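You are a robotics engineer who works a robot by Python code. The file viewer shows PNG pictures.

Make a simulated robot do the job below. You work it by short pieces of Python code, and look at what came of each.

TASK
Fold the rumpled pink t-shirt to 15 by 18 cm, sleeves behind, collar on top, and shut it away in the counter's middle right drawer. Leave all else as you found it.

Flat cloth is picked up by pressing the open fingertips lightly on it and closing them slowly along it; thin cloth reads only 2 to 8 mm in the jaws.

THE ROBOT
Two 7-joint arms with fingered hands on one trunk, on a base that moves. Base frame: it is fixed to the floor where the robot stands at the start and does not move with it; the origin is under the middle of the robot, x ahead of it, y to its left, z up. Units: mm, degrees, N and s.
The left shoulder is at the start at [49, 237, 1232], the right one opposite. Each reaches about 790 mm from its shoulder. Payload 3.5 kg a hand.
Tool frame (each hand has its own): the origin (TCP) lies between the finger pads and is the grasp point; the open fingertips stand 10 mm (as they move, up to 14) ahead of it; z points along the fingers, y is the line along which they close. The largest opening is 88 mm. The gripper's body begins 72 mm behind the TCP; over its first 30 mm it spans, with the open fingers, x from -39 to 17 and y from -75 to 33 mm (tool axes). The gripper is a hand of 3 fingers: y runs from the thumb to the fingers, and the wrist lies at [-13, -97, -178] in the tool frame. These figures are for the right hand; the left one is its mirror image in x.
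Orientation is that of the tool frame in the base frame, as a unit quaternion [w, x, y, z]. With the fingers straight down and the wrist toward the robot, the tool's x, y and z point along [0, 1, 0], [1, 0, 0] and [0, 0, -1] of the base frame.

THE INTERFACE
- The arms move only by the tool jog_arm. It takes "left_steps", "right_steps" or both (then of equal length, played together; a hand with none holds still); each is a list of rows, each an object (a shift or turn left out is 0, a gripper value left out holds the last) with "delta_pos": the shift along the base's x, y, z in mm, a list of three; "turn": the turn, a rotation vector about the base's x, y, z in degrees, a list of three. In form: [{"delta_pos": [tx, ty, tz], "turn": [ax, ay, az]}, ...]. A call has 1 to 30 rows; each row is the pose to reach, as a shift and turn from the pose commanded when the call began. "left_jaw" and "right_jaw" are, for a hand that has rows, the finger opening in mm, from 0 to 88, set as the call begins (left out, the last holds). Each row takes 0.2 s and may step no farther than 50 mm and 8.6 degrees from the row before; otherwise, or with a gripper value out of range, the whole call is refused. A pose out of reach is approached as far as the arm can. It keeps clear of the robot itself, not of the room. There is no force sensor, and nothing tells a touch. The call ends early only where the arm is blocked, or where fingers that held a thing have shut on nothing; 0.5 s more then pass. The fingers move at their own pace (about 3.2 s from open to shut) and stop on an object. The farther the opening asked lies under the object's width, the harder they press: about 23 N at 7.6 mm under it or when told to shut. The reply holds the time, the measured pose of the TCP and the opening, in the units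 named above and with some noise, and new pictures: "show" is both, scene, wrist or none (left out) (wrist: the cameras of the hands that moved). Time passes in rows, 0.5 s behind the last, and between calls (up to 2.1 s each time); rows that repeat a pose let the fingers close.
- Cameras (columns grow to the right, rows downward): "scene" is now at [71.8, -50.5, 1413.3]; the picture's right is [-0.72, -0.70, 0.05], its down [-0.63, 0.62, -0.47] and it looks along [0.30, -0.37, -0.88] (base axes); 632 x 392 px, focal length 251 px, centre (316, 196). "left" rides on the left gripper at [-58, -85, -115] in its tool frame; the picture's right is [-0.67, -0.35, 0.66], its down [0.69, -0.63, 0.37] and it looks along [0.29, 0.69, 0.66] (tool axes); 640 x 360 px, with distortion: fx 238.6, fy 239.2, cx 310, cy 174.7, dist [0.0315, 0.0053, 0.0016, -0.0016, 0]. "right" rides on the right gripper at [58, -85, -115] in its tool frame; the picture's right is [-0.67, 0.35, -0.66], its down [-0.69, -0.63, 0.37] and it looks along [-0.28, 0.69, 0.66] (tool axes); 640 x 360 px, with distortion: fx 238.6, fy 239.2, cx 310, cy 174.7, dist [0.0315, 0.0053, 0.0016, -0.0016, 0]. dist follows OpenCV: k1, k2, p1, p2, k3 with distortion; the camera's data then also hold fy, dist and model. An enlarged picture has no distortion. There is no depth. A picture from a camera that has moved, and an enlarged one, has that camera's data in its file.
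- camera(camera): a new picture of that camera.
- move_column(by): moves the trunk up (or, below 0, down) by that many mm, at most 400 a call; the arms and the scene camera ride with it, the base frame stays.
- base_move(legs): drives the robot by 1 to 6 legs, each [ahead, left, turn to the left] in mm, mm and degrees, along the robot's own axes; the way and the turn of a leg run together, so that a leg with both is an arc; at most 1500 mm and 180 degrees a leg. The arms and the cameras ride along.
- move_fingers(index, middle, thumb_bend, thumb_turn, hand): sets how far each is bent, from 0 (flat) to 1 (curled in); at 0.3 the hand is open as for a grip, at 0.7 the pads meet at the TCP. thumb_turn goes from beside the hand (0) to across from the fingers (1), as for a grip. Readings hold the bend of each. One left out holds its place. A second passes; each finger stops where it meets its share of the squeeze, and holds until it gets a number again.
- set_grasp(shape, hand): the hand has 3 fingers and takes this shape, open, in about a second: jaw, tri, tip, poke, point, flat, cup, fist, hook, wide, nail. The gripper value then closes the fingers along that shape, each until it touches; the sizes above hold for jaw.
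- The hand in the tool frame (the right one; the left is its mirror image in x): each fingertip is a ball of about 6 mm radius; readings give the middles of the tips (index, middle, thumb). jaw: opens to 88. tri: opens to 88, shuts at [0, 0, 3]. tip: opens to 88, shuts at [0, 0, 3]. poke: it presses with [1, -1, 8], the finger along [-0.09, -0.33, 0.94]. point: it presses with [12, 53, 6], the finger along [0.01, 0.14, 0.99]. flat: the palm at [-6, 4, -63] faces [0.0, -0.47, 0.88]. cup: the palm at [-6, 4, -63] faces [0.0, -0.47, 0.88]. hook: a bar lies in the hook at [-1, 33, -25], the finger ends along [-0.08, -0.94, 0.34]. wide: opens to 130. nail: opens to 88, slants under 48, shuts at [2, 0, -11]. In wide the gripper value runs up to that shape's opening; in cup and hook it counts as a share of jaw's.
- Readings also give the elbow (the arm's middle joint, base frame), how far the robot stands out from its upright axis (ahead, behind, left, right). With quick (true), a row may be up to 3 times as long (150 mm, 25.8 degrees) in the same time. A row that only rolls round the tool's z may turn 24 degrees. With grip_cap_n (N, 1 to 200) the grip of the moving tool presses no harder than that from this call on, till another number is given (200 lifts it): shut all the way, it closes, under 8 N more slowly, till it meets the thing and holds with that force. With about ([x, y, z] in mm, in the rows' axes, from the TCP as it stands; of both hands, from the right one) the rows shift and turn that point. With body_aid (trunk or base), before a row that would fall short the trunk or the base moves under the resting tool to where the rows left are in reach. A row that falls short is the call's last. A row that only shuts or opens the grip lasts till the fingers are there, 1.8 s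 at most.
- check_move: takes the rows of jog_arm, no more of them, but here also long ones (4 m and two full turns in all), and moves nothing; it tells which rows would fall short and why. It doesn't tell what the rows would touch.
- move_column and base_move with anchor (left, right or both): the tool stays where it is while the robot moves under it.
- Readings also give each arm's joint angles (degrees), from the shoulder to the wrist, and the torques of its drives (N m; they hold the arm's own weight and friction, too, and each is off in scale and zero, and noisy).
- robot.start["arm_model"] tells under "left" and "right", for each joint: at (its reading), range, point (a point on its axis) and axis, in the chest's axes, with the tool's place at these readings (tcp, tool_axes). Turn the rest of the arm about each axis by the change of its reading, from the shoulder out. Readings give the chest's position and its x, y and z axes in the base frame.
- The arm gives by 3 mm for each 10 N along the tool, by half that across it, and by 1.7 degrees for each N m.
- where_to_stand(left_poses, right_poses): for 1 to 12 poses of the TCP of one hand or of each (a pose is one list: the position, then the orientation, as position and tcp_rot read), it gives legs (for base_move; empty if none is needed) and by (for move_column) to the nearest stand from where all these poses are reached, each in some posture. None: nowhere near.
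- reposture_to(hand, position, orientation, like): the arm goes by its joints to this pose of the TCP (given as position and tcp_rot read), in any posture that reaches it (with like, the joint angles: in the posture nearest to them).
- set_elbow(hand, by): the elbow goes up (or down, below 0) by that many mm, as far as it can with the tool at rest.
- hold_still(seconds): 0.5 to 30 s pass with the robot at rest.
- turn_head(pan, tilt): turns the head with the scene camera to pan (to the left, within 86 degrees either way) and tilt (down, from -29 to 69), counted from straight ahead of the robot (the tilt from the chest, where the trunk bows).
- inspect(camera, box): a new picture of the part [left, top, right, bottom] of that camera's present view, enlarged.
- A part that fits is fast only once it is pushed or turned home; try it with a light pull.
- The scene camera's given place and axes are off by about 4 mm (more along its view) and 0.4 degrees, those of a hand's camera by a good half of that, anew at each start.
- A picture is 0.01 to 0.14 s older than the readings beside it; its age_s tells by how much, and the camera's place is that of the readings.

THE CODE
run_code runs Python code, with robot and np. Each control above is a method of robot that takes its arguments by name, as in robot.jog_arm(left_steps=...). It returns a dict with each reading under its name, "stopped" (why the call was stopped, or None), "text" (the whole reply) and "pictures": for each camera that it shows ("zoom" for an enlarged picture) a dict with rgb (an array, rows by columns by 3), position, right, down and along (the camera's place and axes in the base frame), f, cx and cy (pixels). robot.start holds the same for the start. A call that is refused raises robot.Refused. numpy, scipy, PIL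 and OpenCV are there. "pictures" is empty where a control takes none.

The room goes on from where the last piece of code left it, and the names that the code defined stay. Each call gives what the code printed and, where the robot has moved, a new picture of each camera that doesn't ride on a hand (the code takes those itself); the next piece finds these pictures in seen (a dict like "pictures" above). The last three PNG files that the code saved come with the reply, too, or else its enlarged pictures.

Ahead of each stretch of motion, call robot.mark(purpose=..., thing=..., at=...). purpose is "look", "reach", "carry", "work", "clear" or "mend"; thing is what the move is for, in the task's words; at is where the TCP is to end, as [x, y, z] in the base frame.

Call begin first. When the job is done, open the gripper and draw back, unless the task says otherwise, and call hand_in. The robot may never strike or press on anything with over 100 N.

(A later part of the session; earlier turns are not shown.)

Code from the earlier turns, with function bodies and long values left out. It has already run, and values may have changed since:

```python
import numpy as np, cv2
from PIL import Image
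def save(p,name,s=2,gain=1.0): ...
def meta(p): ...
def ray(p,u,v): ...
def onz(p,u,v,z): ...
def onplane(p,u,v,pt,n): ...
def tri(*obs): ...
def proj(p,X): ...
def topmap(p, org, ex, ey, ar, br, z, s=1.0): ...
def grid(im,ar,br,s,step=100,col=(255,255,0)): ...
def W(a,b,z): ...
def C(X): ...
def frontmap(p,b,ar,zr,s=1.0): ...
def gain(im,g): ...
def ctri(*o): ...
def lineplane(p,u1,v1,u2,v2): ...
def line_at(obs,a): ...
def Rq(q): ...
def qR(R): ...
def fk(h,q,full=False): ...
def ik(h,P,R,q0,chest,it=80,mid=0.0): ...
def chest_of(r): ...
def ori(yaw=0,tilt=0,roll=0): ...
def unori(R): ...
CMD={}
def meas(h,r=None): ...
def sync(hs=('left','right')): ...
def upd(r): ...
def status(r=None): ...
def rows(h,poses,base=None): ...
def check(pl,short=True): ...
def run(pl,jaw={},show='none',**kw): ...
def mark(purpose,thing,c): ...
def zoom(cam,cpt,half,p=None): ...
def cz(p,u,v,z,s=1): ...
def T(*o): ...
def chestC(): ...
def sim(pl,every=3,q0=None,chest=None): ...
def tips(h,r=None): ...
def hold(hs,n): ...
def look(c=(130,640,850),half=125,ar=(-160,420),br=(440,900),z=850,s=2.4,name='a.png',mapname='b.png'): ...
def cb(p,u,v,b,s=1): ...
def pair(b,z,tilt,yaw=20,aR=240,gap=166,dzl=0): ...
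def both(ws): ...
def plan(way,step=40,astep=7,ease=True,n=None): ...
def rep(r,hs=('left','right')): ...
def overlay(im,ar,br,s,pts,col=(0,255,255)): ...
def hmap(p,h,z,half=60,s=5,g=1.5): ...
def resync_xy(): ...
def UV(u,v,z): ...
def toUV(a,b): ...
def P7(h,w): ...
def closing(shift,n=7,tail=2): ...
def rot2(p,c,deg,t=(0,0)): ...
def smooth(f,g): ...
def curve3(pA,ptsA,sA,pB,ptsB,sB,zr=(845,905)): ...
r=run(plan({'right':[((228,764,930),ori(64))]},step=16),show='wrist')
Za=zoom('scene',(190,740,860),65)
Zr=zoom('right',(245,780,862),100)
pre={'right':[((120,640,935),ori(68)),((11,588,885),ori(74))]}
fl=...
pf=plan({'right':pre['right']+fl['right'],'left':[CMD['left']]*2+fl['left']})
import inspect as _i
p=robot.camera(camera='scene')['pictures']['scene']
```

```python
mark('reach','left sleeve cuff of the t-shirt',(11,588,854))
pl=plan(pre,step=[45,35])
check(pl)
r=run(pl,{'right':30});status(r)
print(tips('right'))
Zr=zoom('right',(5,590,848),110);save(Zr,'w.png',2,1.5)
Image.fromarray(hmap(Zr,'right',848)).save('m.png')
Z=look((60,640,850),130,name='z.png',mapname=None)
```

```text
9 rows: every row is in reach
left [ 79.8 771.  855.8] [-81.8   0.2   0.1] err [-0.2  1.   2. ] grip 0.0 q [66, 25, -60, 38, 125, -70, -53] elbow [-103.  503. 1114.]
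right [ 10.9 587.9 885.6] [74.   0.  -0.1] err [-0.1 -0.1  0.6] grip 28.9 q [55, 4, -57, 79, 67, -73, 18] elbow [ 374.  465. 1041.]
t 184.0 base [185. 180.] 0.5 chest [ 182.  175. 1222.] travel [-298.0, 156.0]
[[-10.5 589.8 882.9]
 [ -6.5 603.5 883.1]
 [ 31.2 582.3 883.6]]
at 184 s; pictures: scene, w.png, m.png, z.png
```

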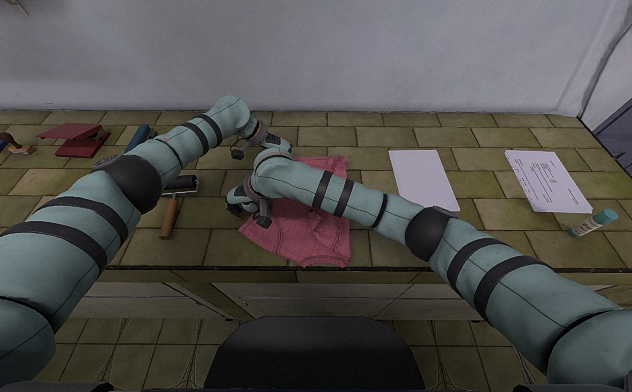

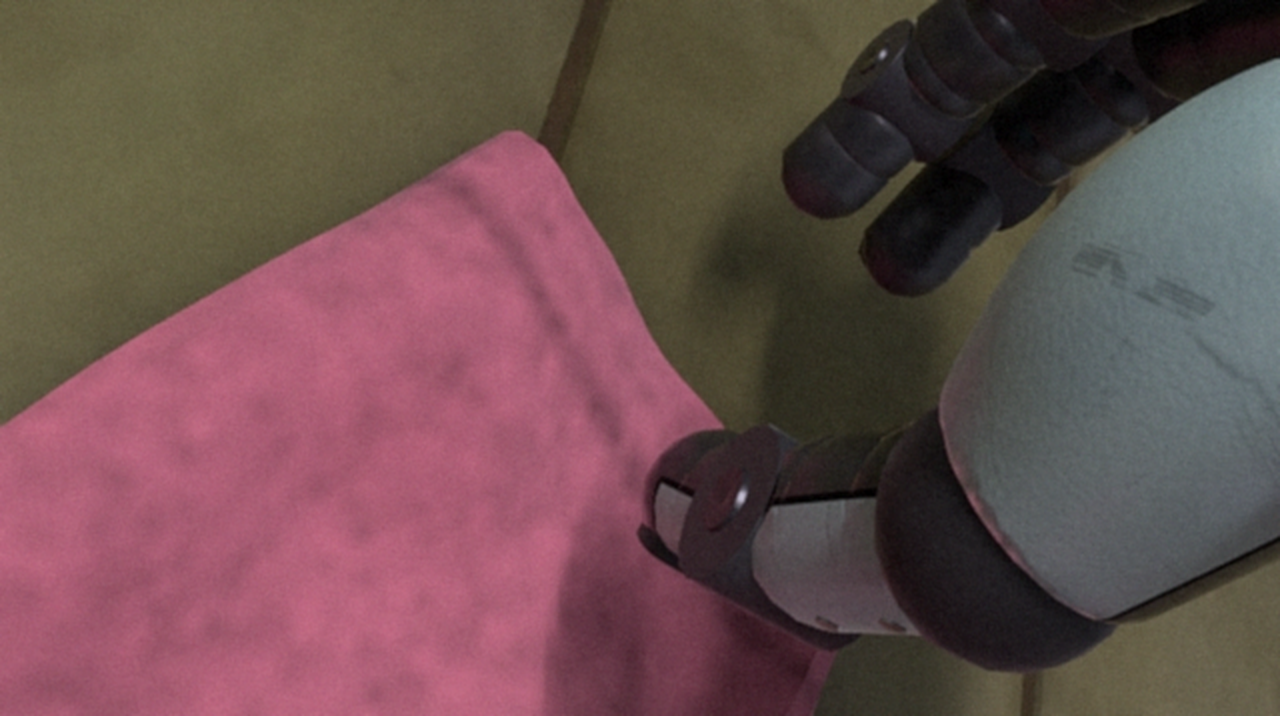

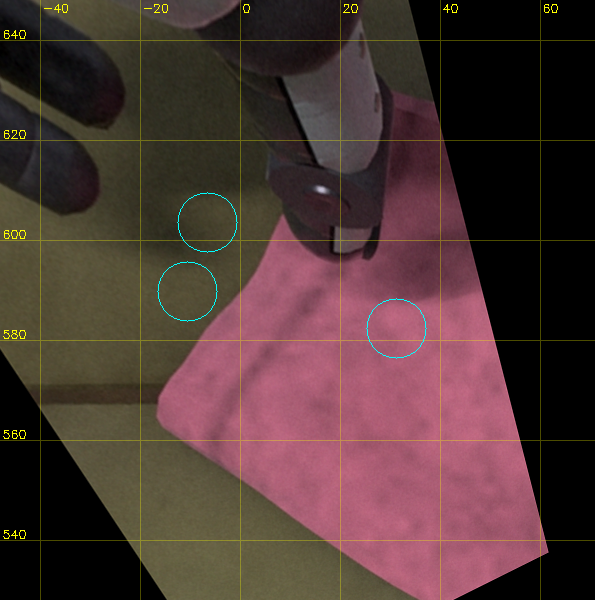

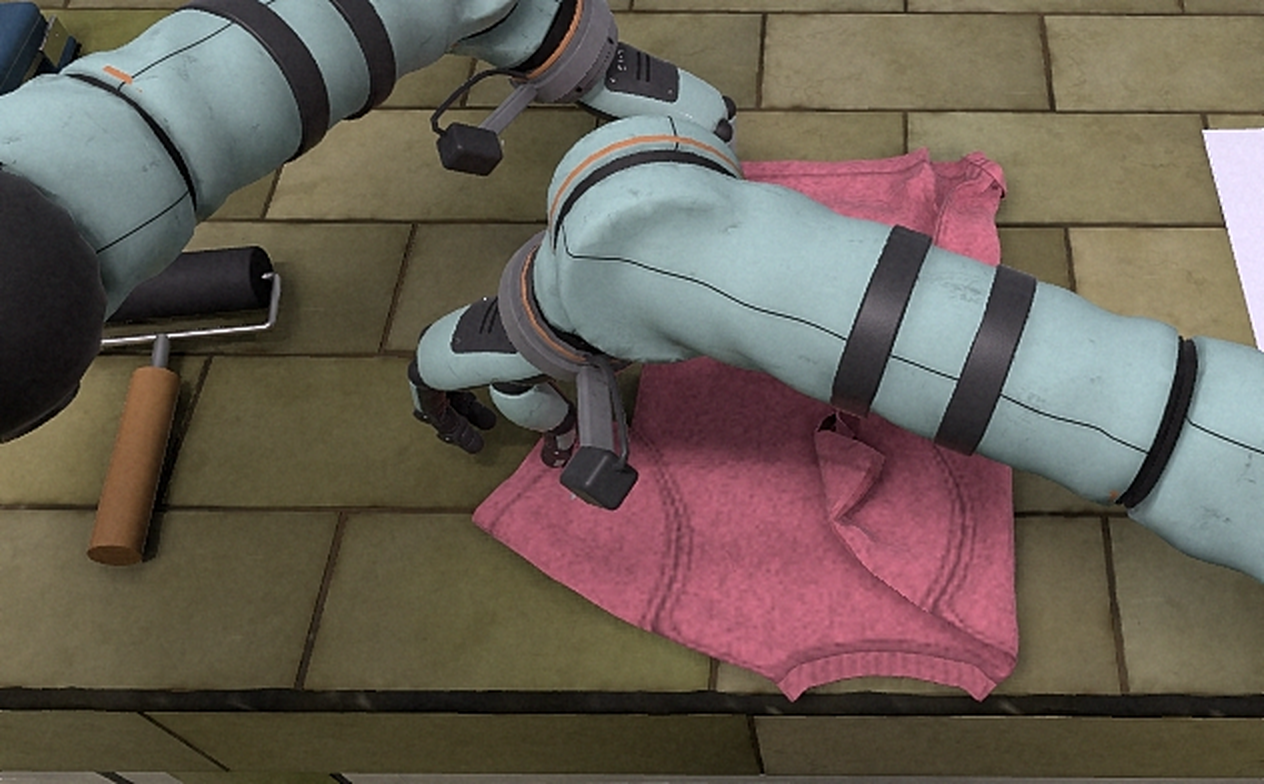

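```python
mark('reach','left sleeve cuff of the t-shirt',(3,578,854))
pl=plan({'right':[((4,579,866),ori(72)),((3,578,853.8),ori(72))]},step=[16,8])
pl['right']+= [pl['right'][-1]]
r=run(pl);status(r)
mark('work','pinch the left sleeve cuff',(15,574,854))
r=run(closing({'right':(12,-4,0)}),{'right':0});status(r)
print(r['text'][:900])
Zr=zoom('right',(15,574,852),80);save(Zr,'w.png',2,1.5)
Z=look((60,600,850),90,name='z.png',mapname=None)
```

```text
left [ 79.8 770.9 855.8] [-81.8   0.2   0.1] err [-0.2  0.9  2. ] grip 0.0 q [66, 25, -60, 38, 125, -70, -53] elbow [-103.  503. 1114.]
right [  3.4 577.8 855.9] [72.2 -0.1 -0.1] err [ 0.4 -0.2  2.1] grip 29.6 q [53, 2, -59, 77, 62, -69, 19] elbow [ 367.  452. 1029.]
t 185.3 base [185. 180.] 0.5 chest [ 182.  175. 1223.] travel [-298.0, 156.0]
left [ 79.8 770.9 855.8] [-81.8   0.2   0.1] err [-0.2  0.9  2. ] grip 0.0 q [66, 25, -60, 38, 125, -70, -53] elbow [-103.  503. 1114.]
right [ 14.5 573.6 855.7] [72.1  0.   0. ] err [-0.5 -0.4  1.9] grip 0.0 q [51, 4, -59, 80, 62, -70, 20] elbow [ 379.  450. 1024.]
t 188.8 base [185. 180.] 0.5 chest [ 181.  175. 1222.] travel [-298.0, 156.0]
time: 188.8
left_position: [665.7, -396.8, 855.8]
left_tcp_rot: [0.002, 0.989, -0.145, 0.001]
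left_grip_width: 0.0
left_shape: jaw
left_bend: [0.7, 0.72, 0.7, 1.0]
left_fingertips: [[-5.1, 2.9, 2.9], [8.1, -2.1, 2.5], [-0.3, -6.3, 3.5]]
left_joint angles: [66.3, 24.6, -59.7, 38.3, 124.8, -70.4, -53.1]
left_joint torques: [12.93, 4.06, 1.13, 1.07, -0.26, -0.16, 0.06]
left_elbow: [500.0, -118.0, 1114.0]
right_position: [514.3, -254.5, 855.7]
right_tcp_rot: [0.0, 0.365, 0.931, 0.0]
right_grip_width: 0.0
right_shape: jaw
right_bend: [0.71, 0.71, 0.7, 1.0]
right_fingertips: [[4.9, -0.3, 3.3], [-8.4, 2.4, 4.0], [-1.3, -5.2, 1.7]]
right_joint angles: [51.4, 4.0, -59.4, 80.1, 61.6, -69.8, 20.1]
right_joint torques: [10.19, -0.27, 3.59, 2.27, -0.09, -0.22, 0.11]
right_elbow: [249.0, -533.0, 1024.0]
right joints allow a turn about the tool's z of: [50.0, -70.0]
trunk travel left (down, up): [-298.
at 189 s; pictures: scene, w.png, z.png
```

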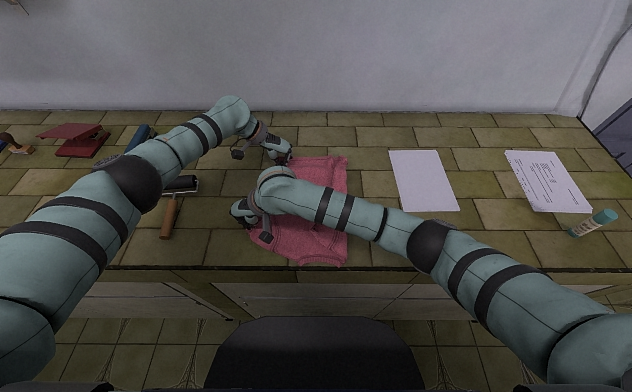

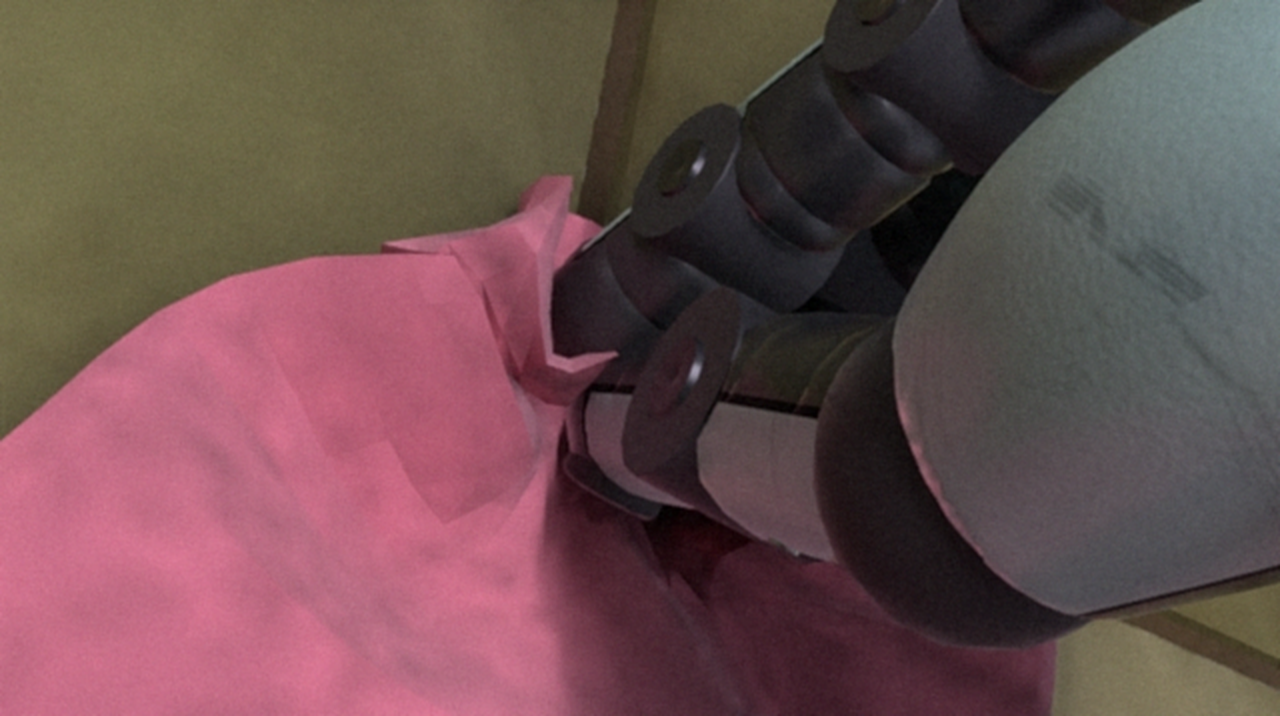

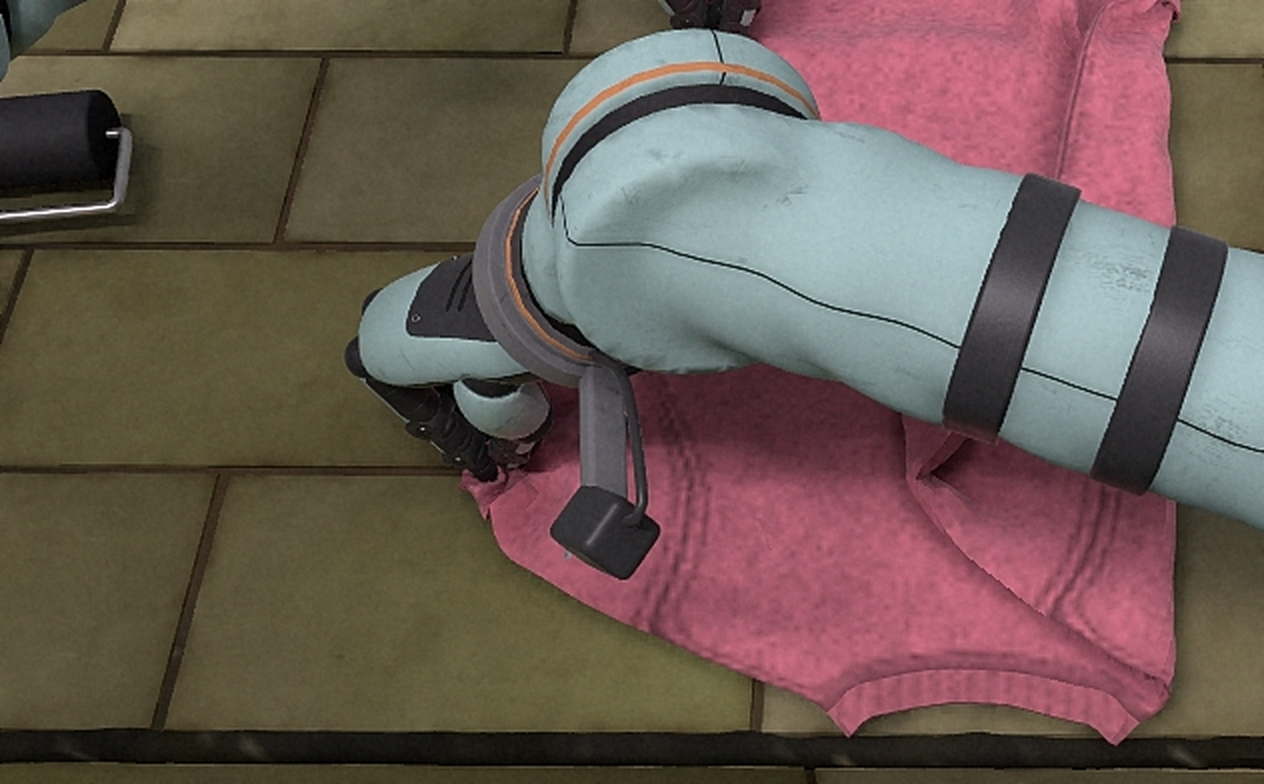

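```python
fl={'right':[((42,574,898),ori(74,3)),((110,574,940),ori(78,12)),((168,574,920),ori(81,21)),((196,574,892),ori(82,25))],
    'left':[((88,771,876),ori(-80,-2)),((113,771,892),ori(-78,-5)),((137,771,886),ori(-75,-8)),((148,771,875),ori(-72,-10))]}
mark('work','fold the left side and sleeve of the t-shirt onto its back',(196,574,892))
pl=plan(fl,step=[20,22,20,14])
if check(pl):
    r=run(pl);status(r)
    Z=look((170,640,850),120,(20,340),(440,860),852,2.4,'z.png','m.png')
```

```text
14 rows: every row is in reach
left [148.  771.5 875. ] [-72.1  -9.8  -0. ] err [-0.   0.5  0. ] grip 0.0 q [75, 18, -72, 40, 116, -65, -27] elbow [ -55.  518. 1144.]
right [196.7 573.8 892.3] [82.  24.9  0.1] err [ 0.7 -0.2  0.3] grip 0.0 q [28, 36, -42, 106, 96, -53, -31] elbow [ 570.  367. 1003.]
t 192.6 base [185. 180.] 0.5 chest [ 183.  175. 1223.] travel [-298.0, 156.0]
at 193 s; pictures: scene, z.png, m.png
```

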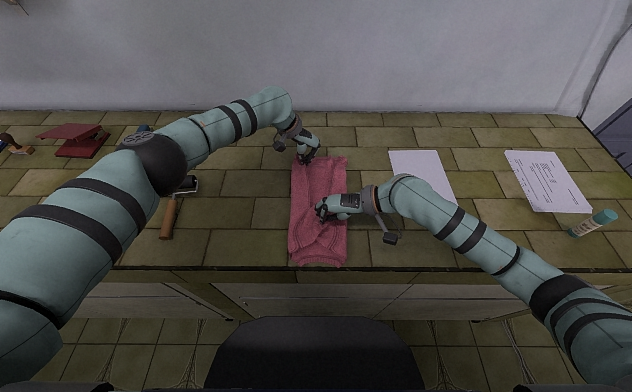

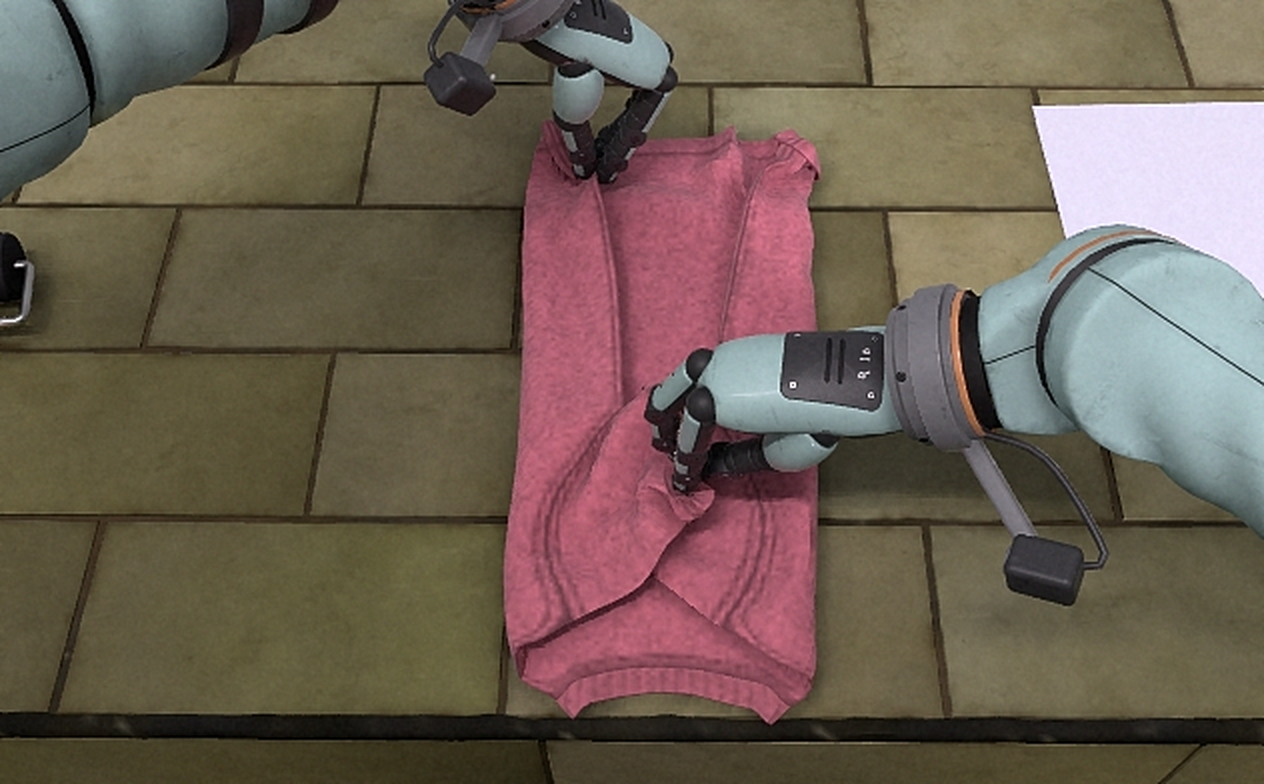

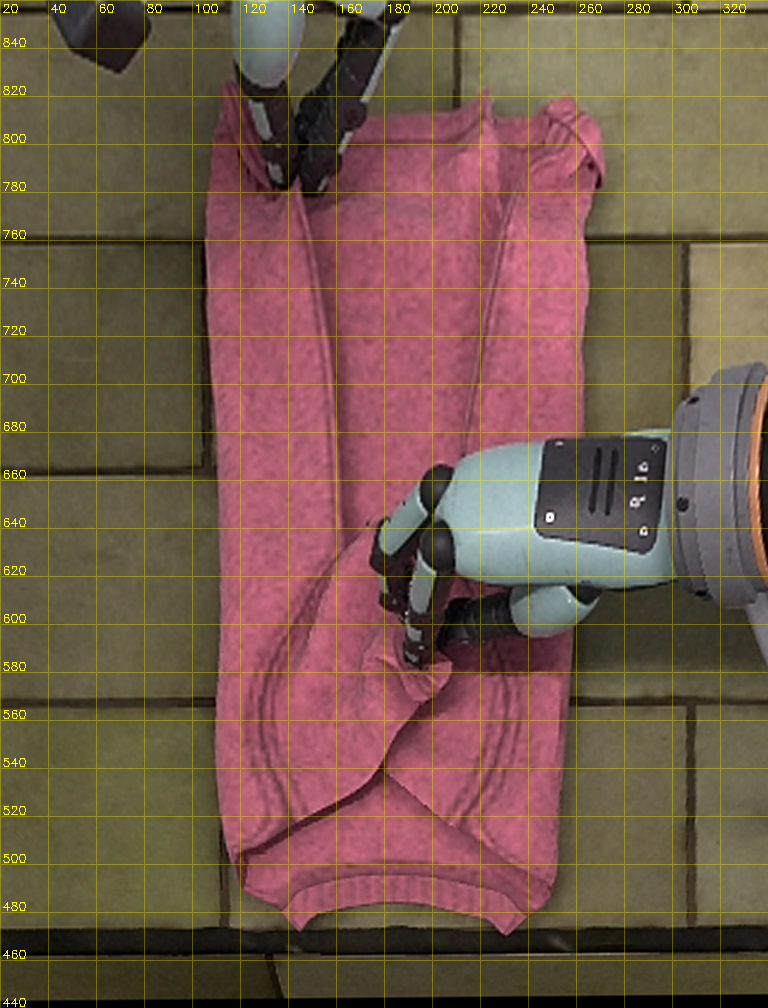

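```python
mark('work','fold the left side and sleeve of the t-shirt onto its back',(166,772,870))
pl=plan({'right':[((201,574,882),ori(82,27))],'left':[((166,773,870),ori(-70,-10))]},step=7)
r=run(pl);status(r)
Z=look((180,640,850),120,(20,340),(440,860),852,2.4,'z.png','m.png')
Zl=zoom('left',(150,785,860),110);save(Zl,'w.png',2,1.5)
```

```text
left [166.  773.  870.1] [-70.1  -9.9  -0.1] err [0.  0.  0.1] grip 0.0 q [76, 14, -72, 34, 115, -64, -27] elbow [ -33.  517. 1142.]
right [200.4 573.9 882.6] [82.  26.8  0.1] err [-0.6 -0.1  0.6] grip 0.0 q [26, 36, -40, 104, 100, -52, -37] elbow [571. 357. 997.]
t 194.7 base [185. 180.] 0.5 chest [ 183.  175. 1223.] travel [-298.0, 156.0]
at 195 s; pictures: scene, z.png, m.png, w.png
```

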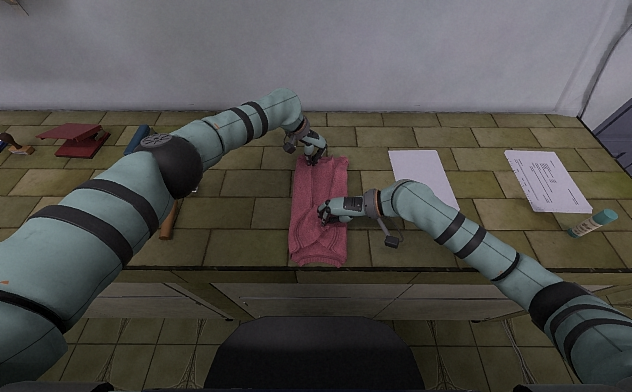

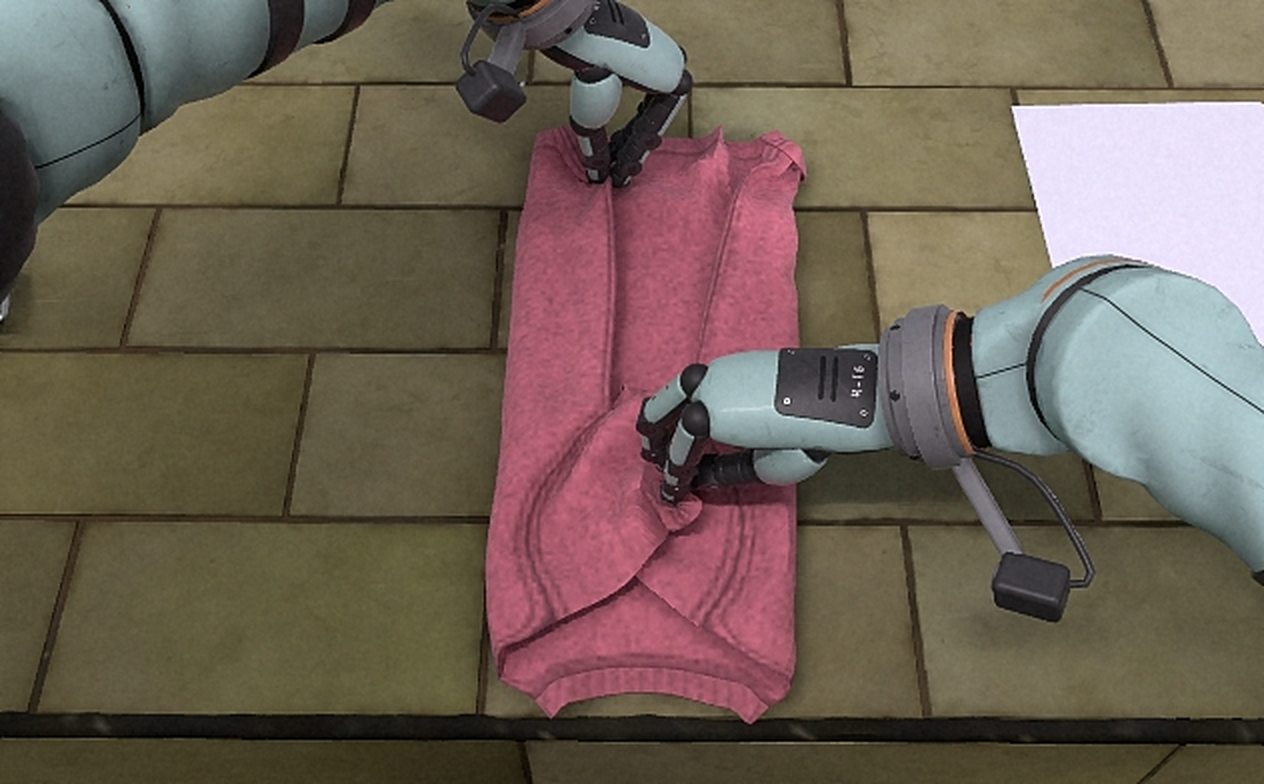

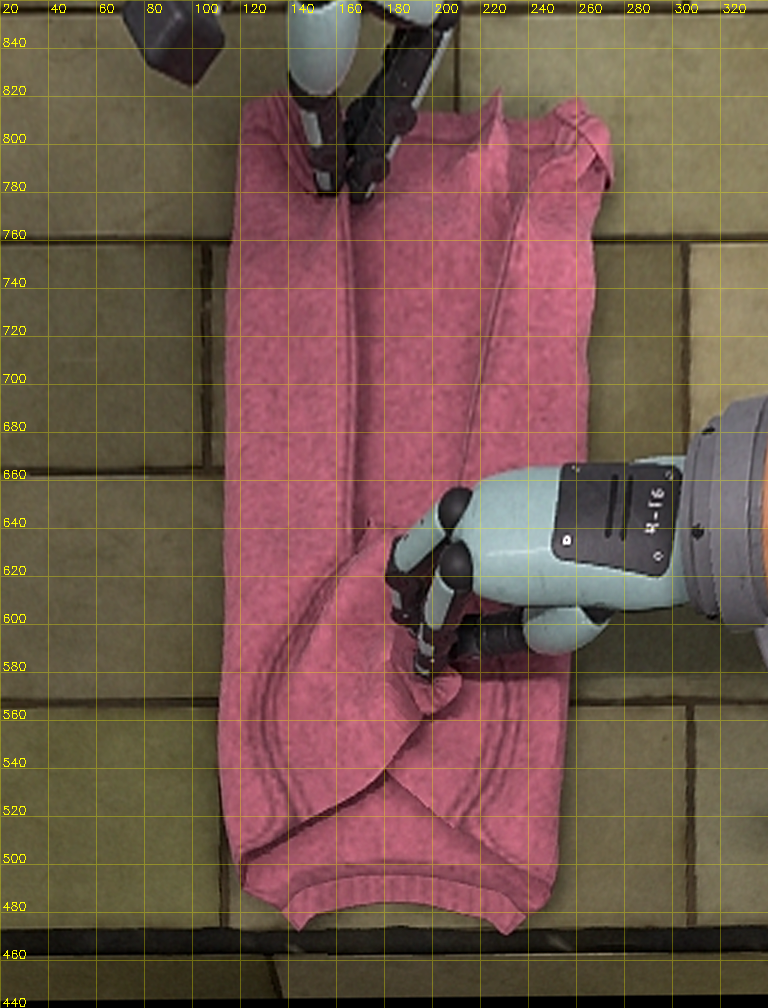

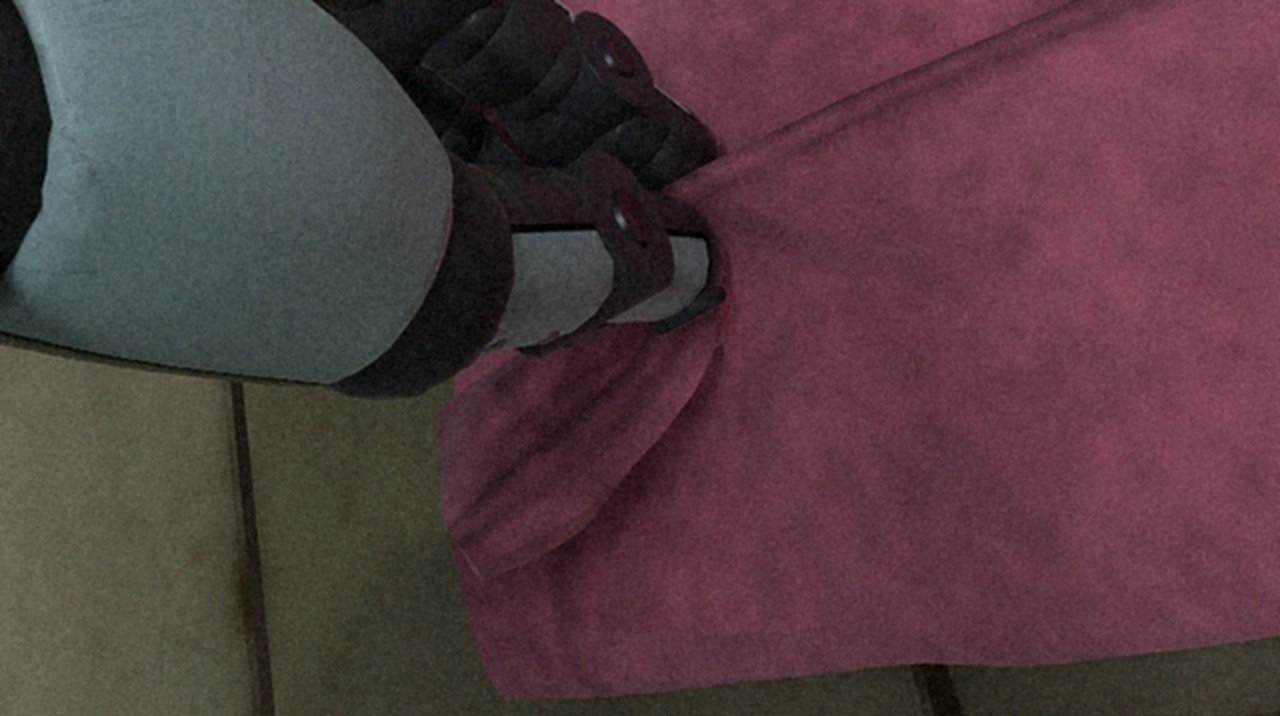

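```python
mark('clear','let go of the folded left side of the t-shirt',(190,808,925))
pl={'right':[(np.array([201+2*k,574,882+1.5*k]),ori(82,27)) for k in range(1,6)],
    'left':[(np.array([166+1.6*k,773+0.6*k,870]),ori(-70+k,-10+2*k)) for k in range(1,6)]}
r=run(pl,{'right':30,'left':20});status(r);print(tips('left'),tips('right'))
Zl=zoom('left',(160,790,860),110);save(Zl,'w.png',2,1.5)
Zr=zoom('right',(205,574,875),110);save(Zr,'w2.png',2,1.5)
Z=look((180,700,850),100,name='z.png',mapname=None)
```

```text
left [173.7 775.5 870.1] [-65.2   0.   -0.2] err [-0.3 -0.5  0.1] grip 22.8 q [71, 20, -71, 47, 111, -51, -24] elbow [ -72.  512. 1128.]
right [211.2 573.7 890.2] [82.  26.8  0.1] err [ 0.2 -0.3  0.7] grip 30.8 q [26, 38, -40, 105, 101, -53, -37] elbow [ 579.  356. 1002.]
t 196.4 base [185. 180.] 0.5 chest [ 183.  175. 1223.] travel [-298.0, 156.0]
[[190.2 778.  866.7]
 [183.8 790.1 866.8]
 [158.  768.2 867.9]] [[190.2 571.5 897.3]
 [192.4 585.1 896.6]
 [230.  570.6 878.6]]
at 196 s; pictures: scene, w.png, w2.png, z.png
```

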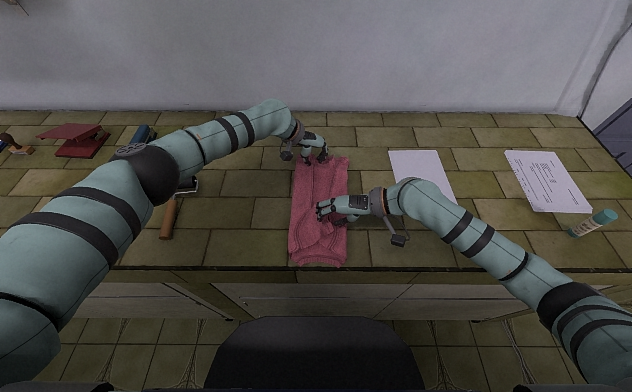

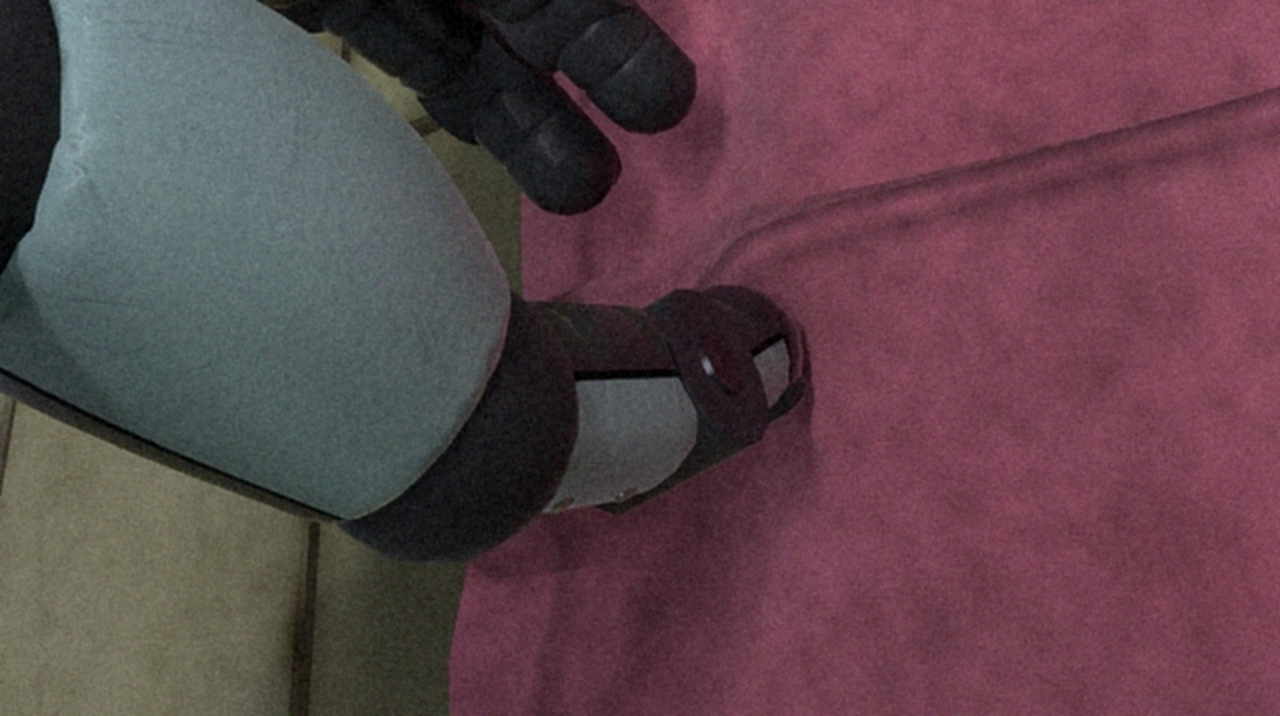

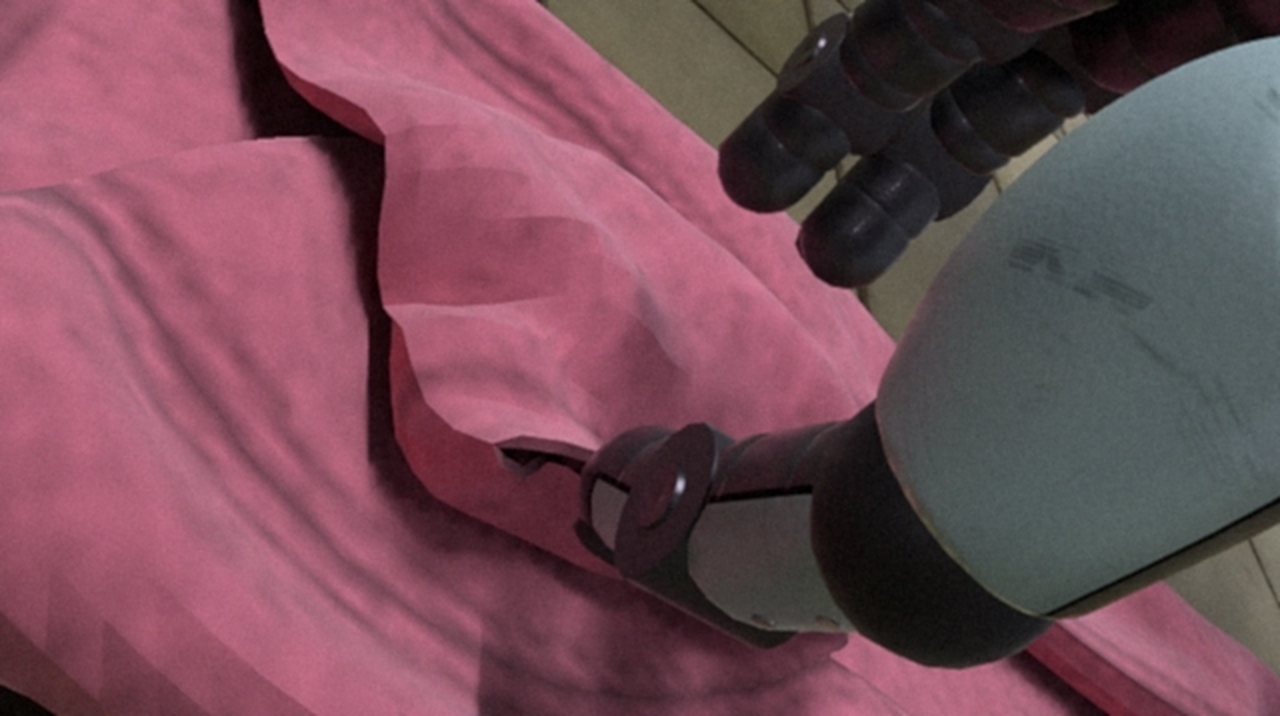

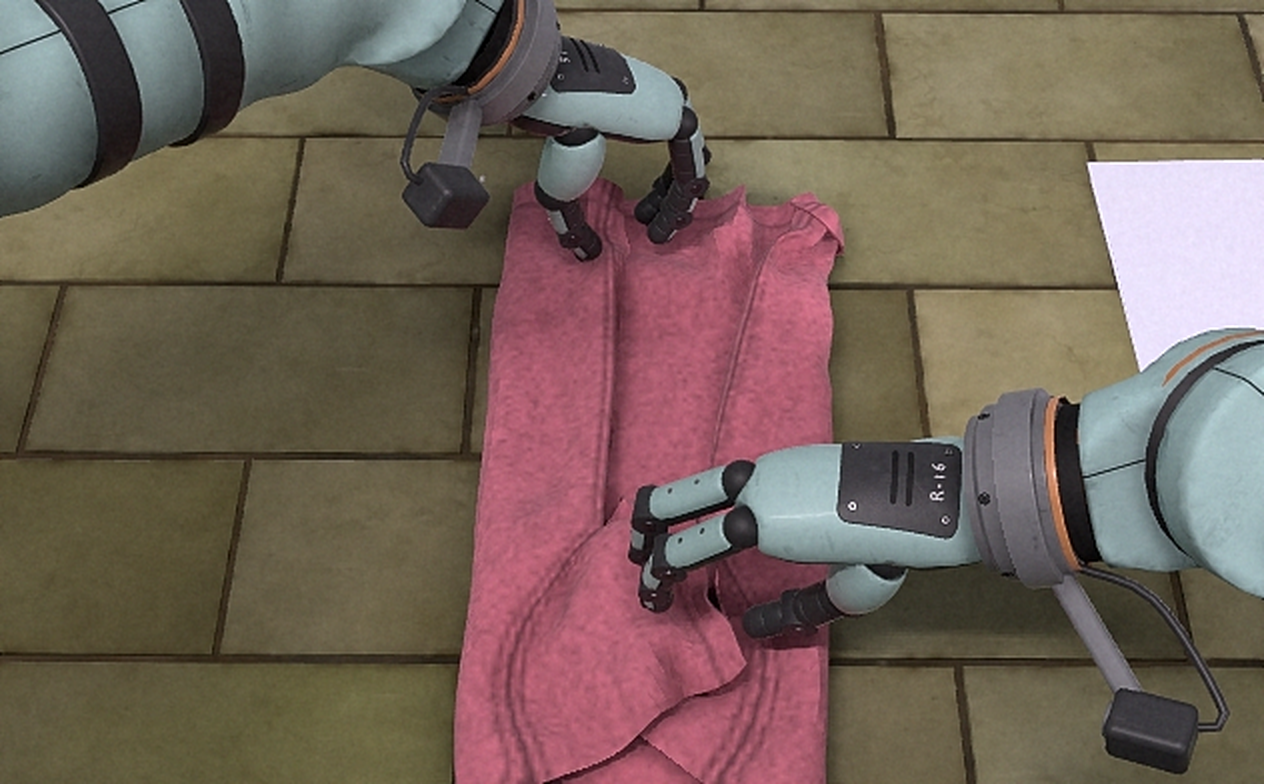

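```python
way={'left':[((168,778,895),ori(-58,0)),((148,792,908),ori(-40,0)),((138,802,900),ori(-28,0))],
     'right':[((228,590,925),ori(76,20)),((250,720,930),ori(48,6)),((250,800,900),ori(28,0))]}
pl=plan(way,step=[30,45,35])
sim(pl,4)
mark('reach','hem corners of the t-shirt',(250,800,900))
if check(pl):
    r=run(pl,{'left':34,'right':34});status(r);print(tips('left'),tips('right'))
    Zl=zoom('left',(145,795,852),120);Zr=zoom('right',(245,795,852),120)
    Image.fromarray(np.hstack([hmap(Zl,'left',855),hmap(Zr,'right',855)])).save('w.png')
    Z=look((185,650,850),120,(20,340),(440,860),852,2.4,'z.png','m.png')
```

```text
left 0 [172. 776. 879.] [-63.   0.   0.] e0 [72, 21, -71, 49, 108, -51, -19] elb [ -78.  515. 1130.] wr [  80.  744. 1057.]
left 4 [154. 787. 907.] [-46.   0.   0.] e0 [74, 28, -74, 61, 90, -47, 14] elb [-108.  518. 1151.] wr [  76.  729. 1084.]
left 8 [139. 801. 902.] [-30.   0.   0.] e0 [74, 28, -75, 63, 76, -50, 41] elb [-108.  518. 1150.] wr [  80.  723. 1080.]
left 9 [138. 802. 900.] [-28.   0.   0.] e0 [74, 28, -75, 62, 74, -50, 43] elb [-107.  517. 1148.] wr [  81.  722. 1078.]
right 0 [217. 578. 903.] [80. 25.  0.] e0 [27, 40, -40, 107, 98, -53, -30] elb [ 586.  363. 1010.] wr [ 379.  563. 1024.]
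right 4 [247. 674. 930.] [57. 10.  1.] e0 [42, 41, -42, 102, 77, -61, 11] elb [ 574.  426. 1054.] wr [ 362.  617. 1087.]
right 8 [250. 789. 906.] [31.  1.  0.] e0 [56, 27, -45, 71, 64, -68, 33] elb [ 490.  485. 1077.] wr [ 312.  710. 1083.]
right 9 [250. 800. 900.] [28.  0.  0.] e0 [58, 25, -45, 67, 63, -67, 34] elb [ 478.  490. 1080.] wr [ 307.  720. 1078.]
10 rows: every row is in reach
left [137.1 801.4 900.4] [-28.    0.1  -0. ] err [-0.9 -0.6  0.4] grip 35.0 q [81, 30, -89, 64, 79, -42, 47] elbow [-106.  524. 1181.]
right [249.9 799.3 900.6] [28.2 -0.2  0.1] err [-0.1 -0.7  0.6] grip 33.8 q [57, 25, -44, 68, 62, -68, 34] elbow [ 479.  487. 1079.]
t 198.8 base [185. 180.] 0.5 chest [ 182.  176. 1223.] travel [-298.0, 156.0]
[[151.9 818.6 897.7]
 [139.4 826.1 897.1]
 [125.7 780.3 898. ]] [[235.4 817.3 897.4]
 [246.9 823.5 897.2]
 [260.2 779.3 899.3]]
at 199 s; pictures: scene, w.png, z.png, m.png
```

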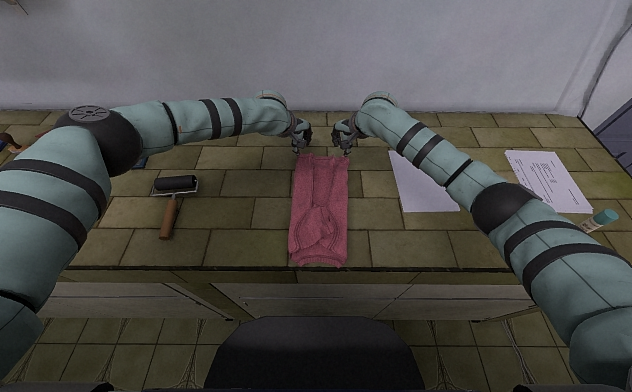

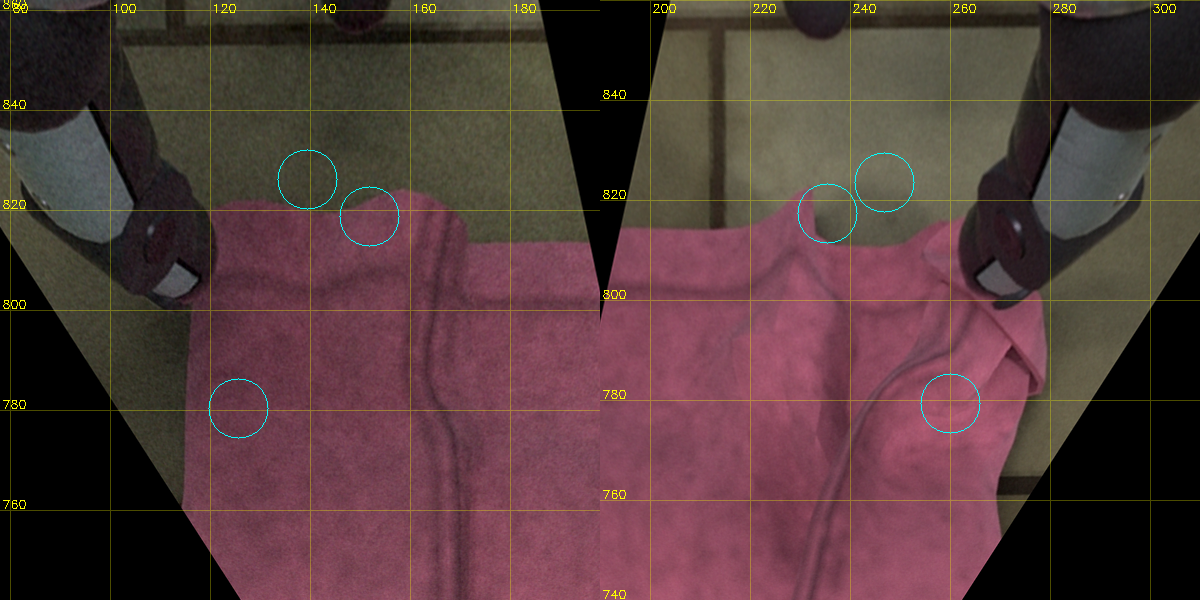

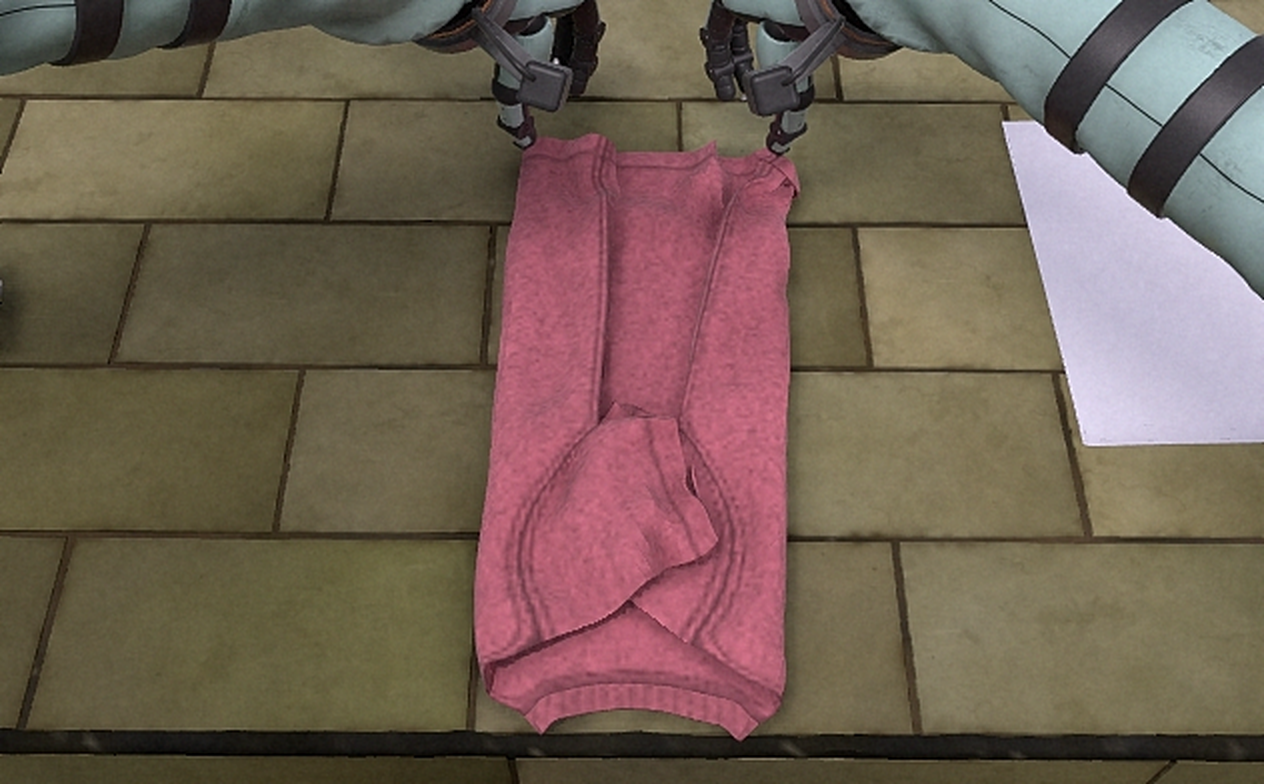

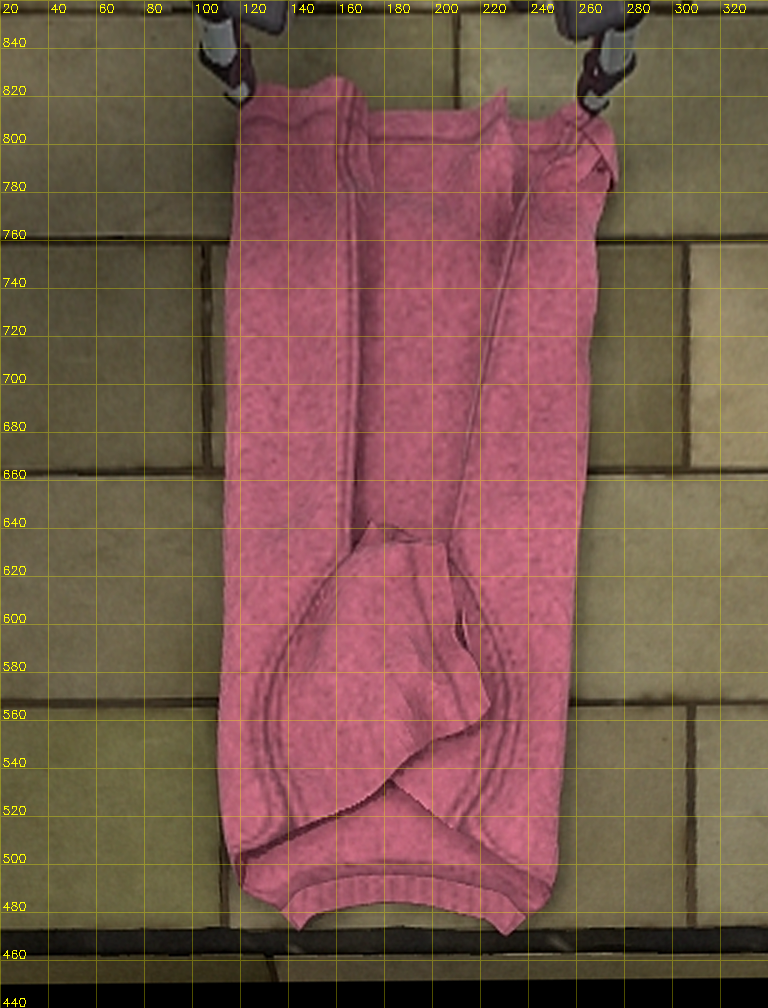

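```python
Zr=zoom('right',(255,798,855),55);save(Zr,'w.png',2,1.5)
Zl=zoom('left',(142,805,855),55);save(Zl,'w2.png',2,1.9)
Zs=zoom('scene',(200,795,855),53);save(Zs,'z.png',2,1.5)
```

```text
at 199 s; pictures: w.png, w2.png, z.png
```

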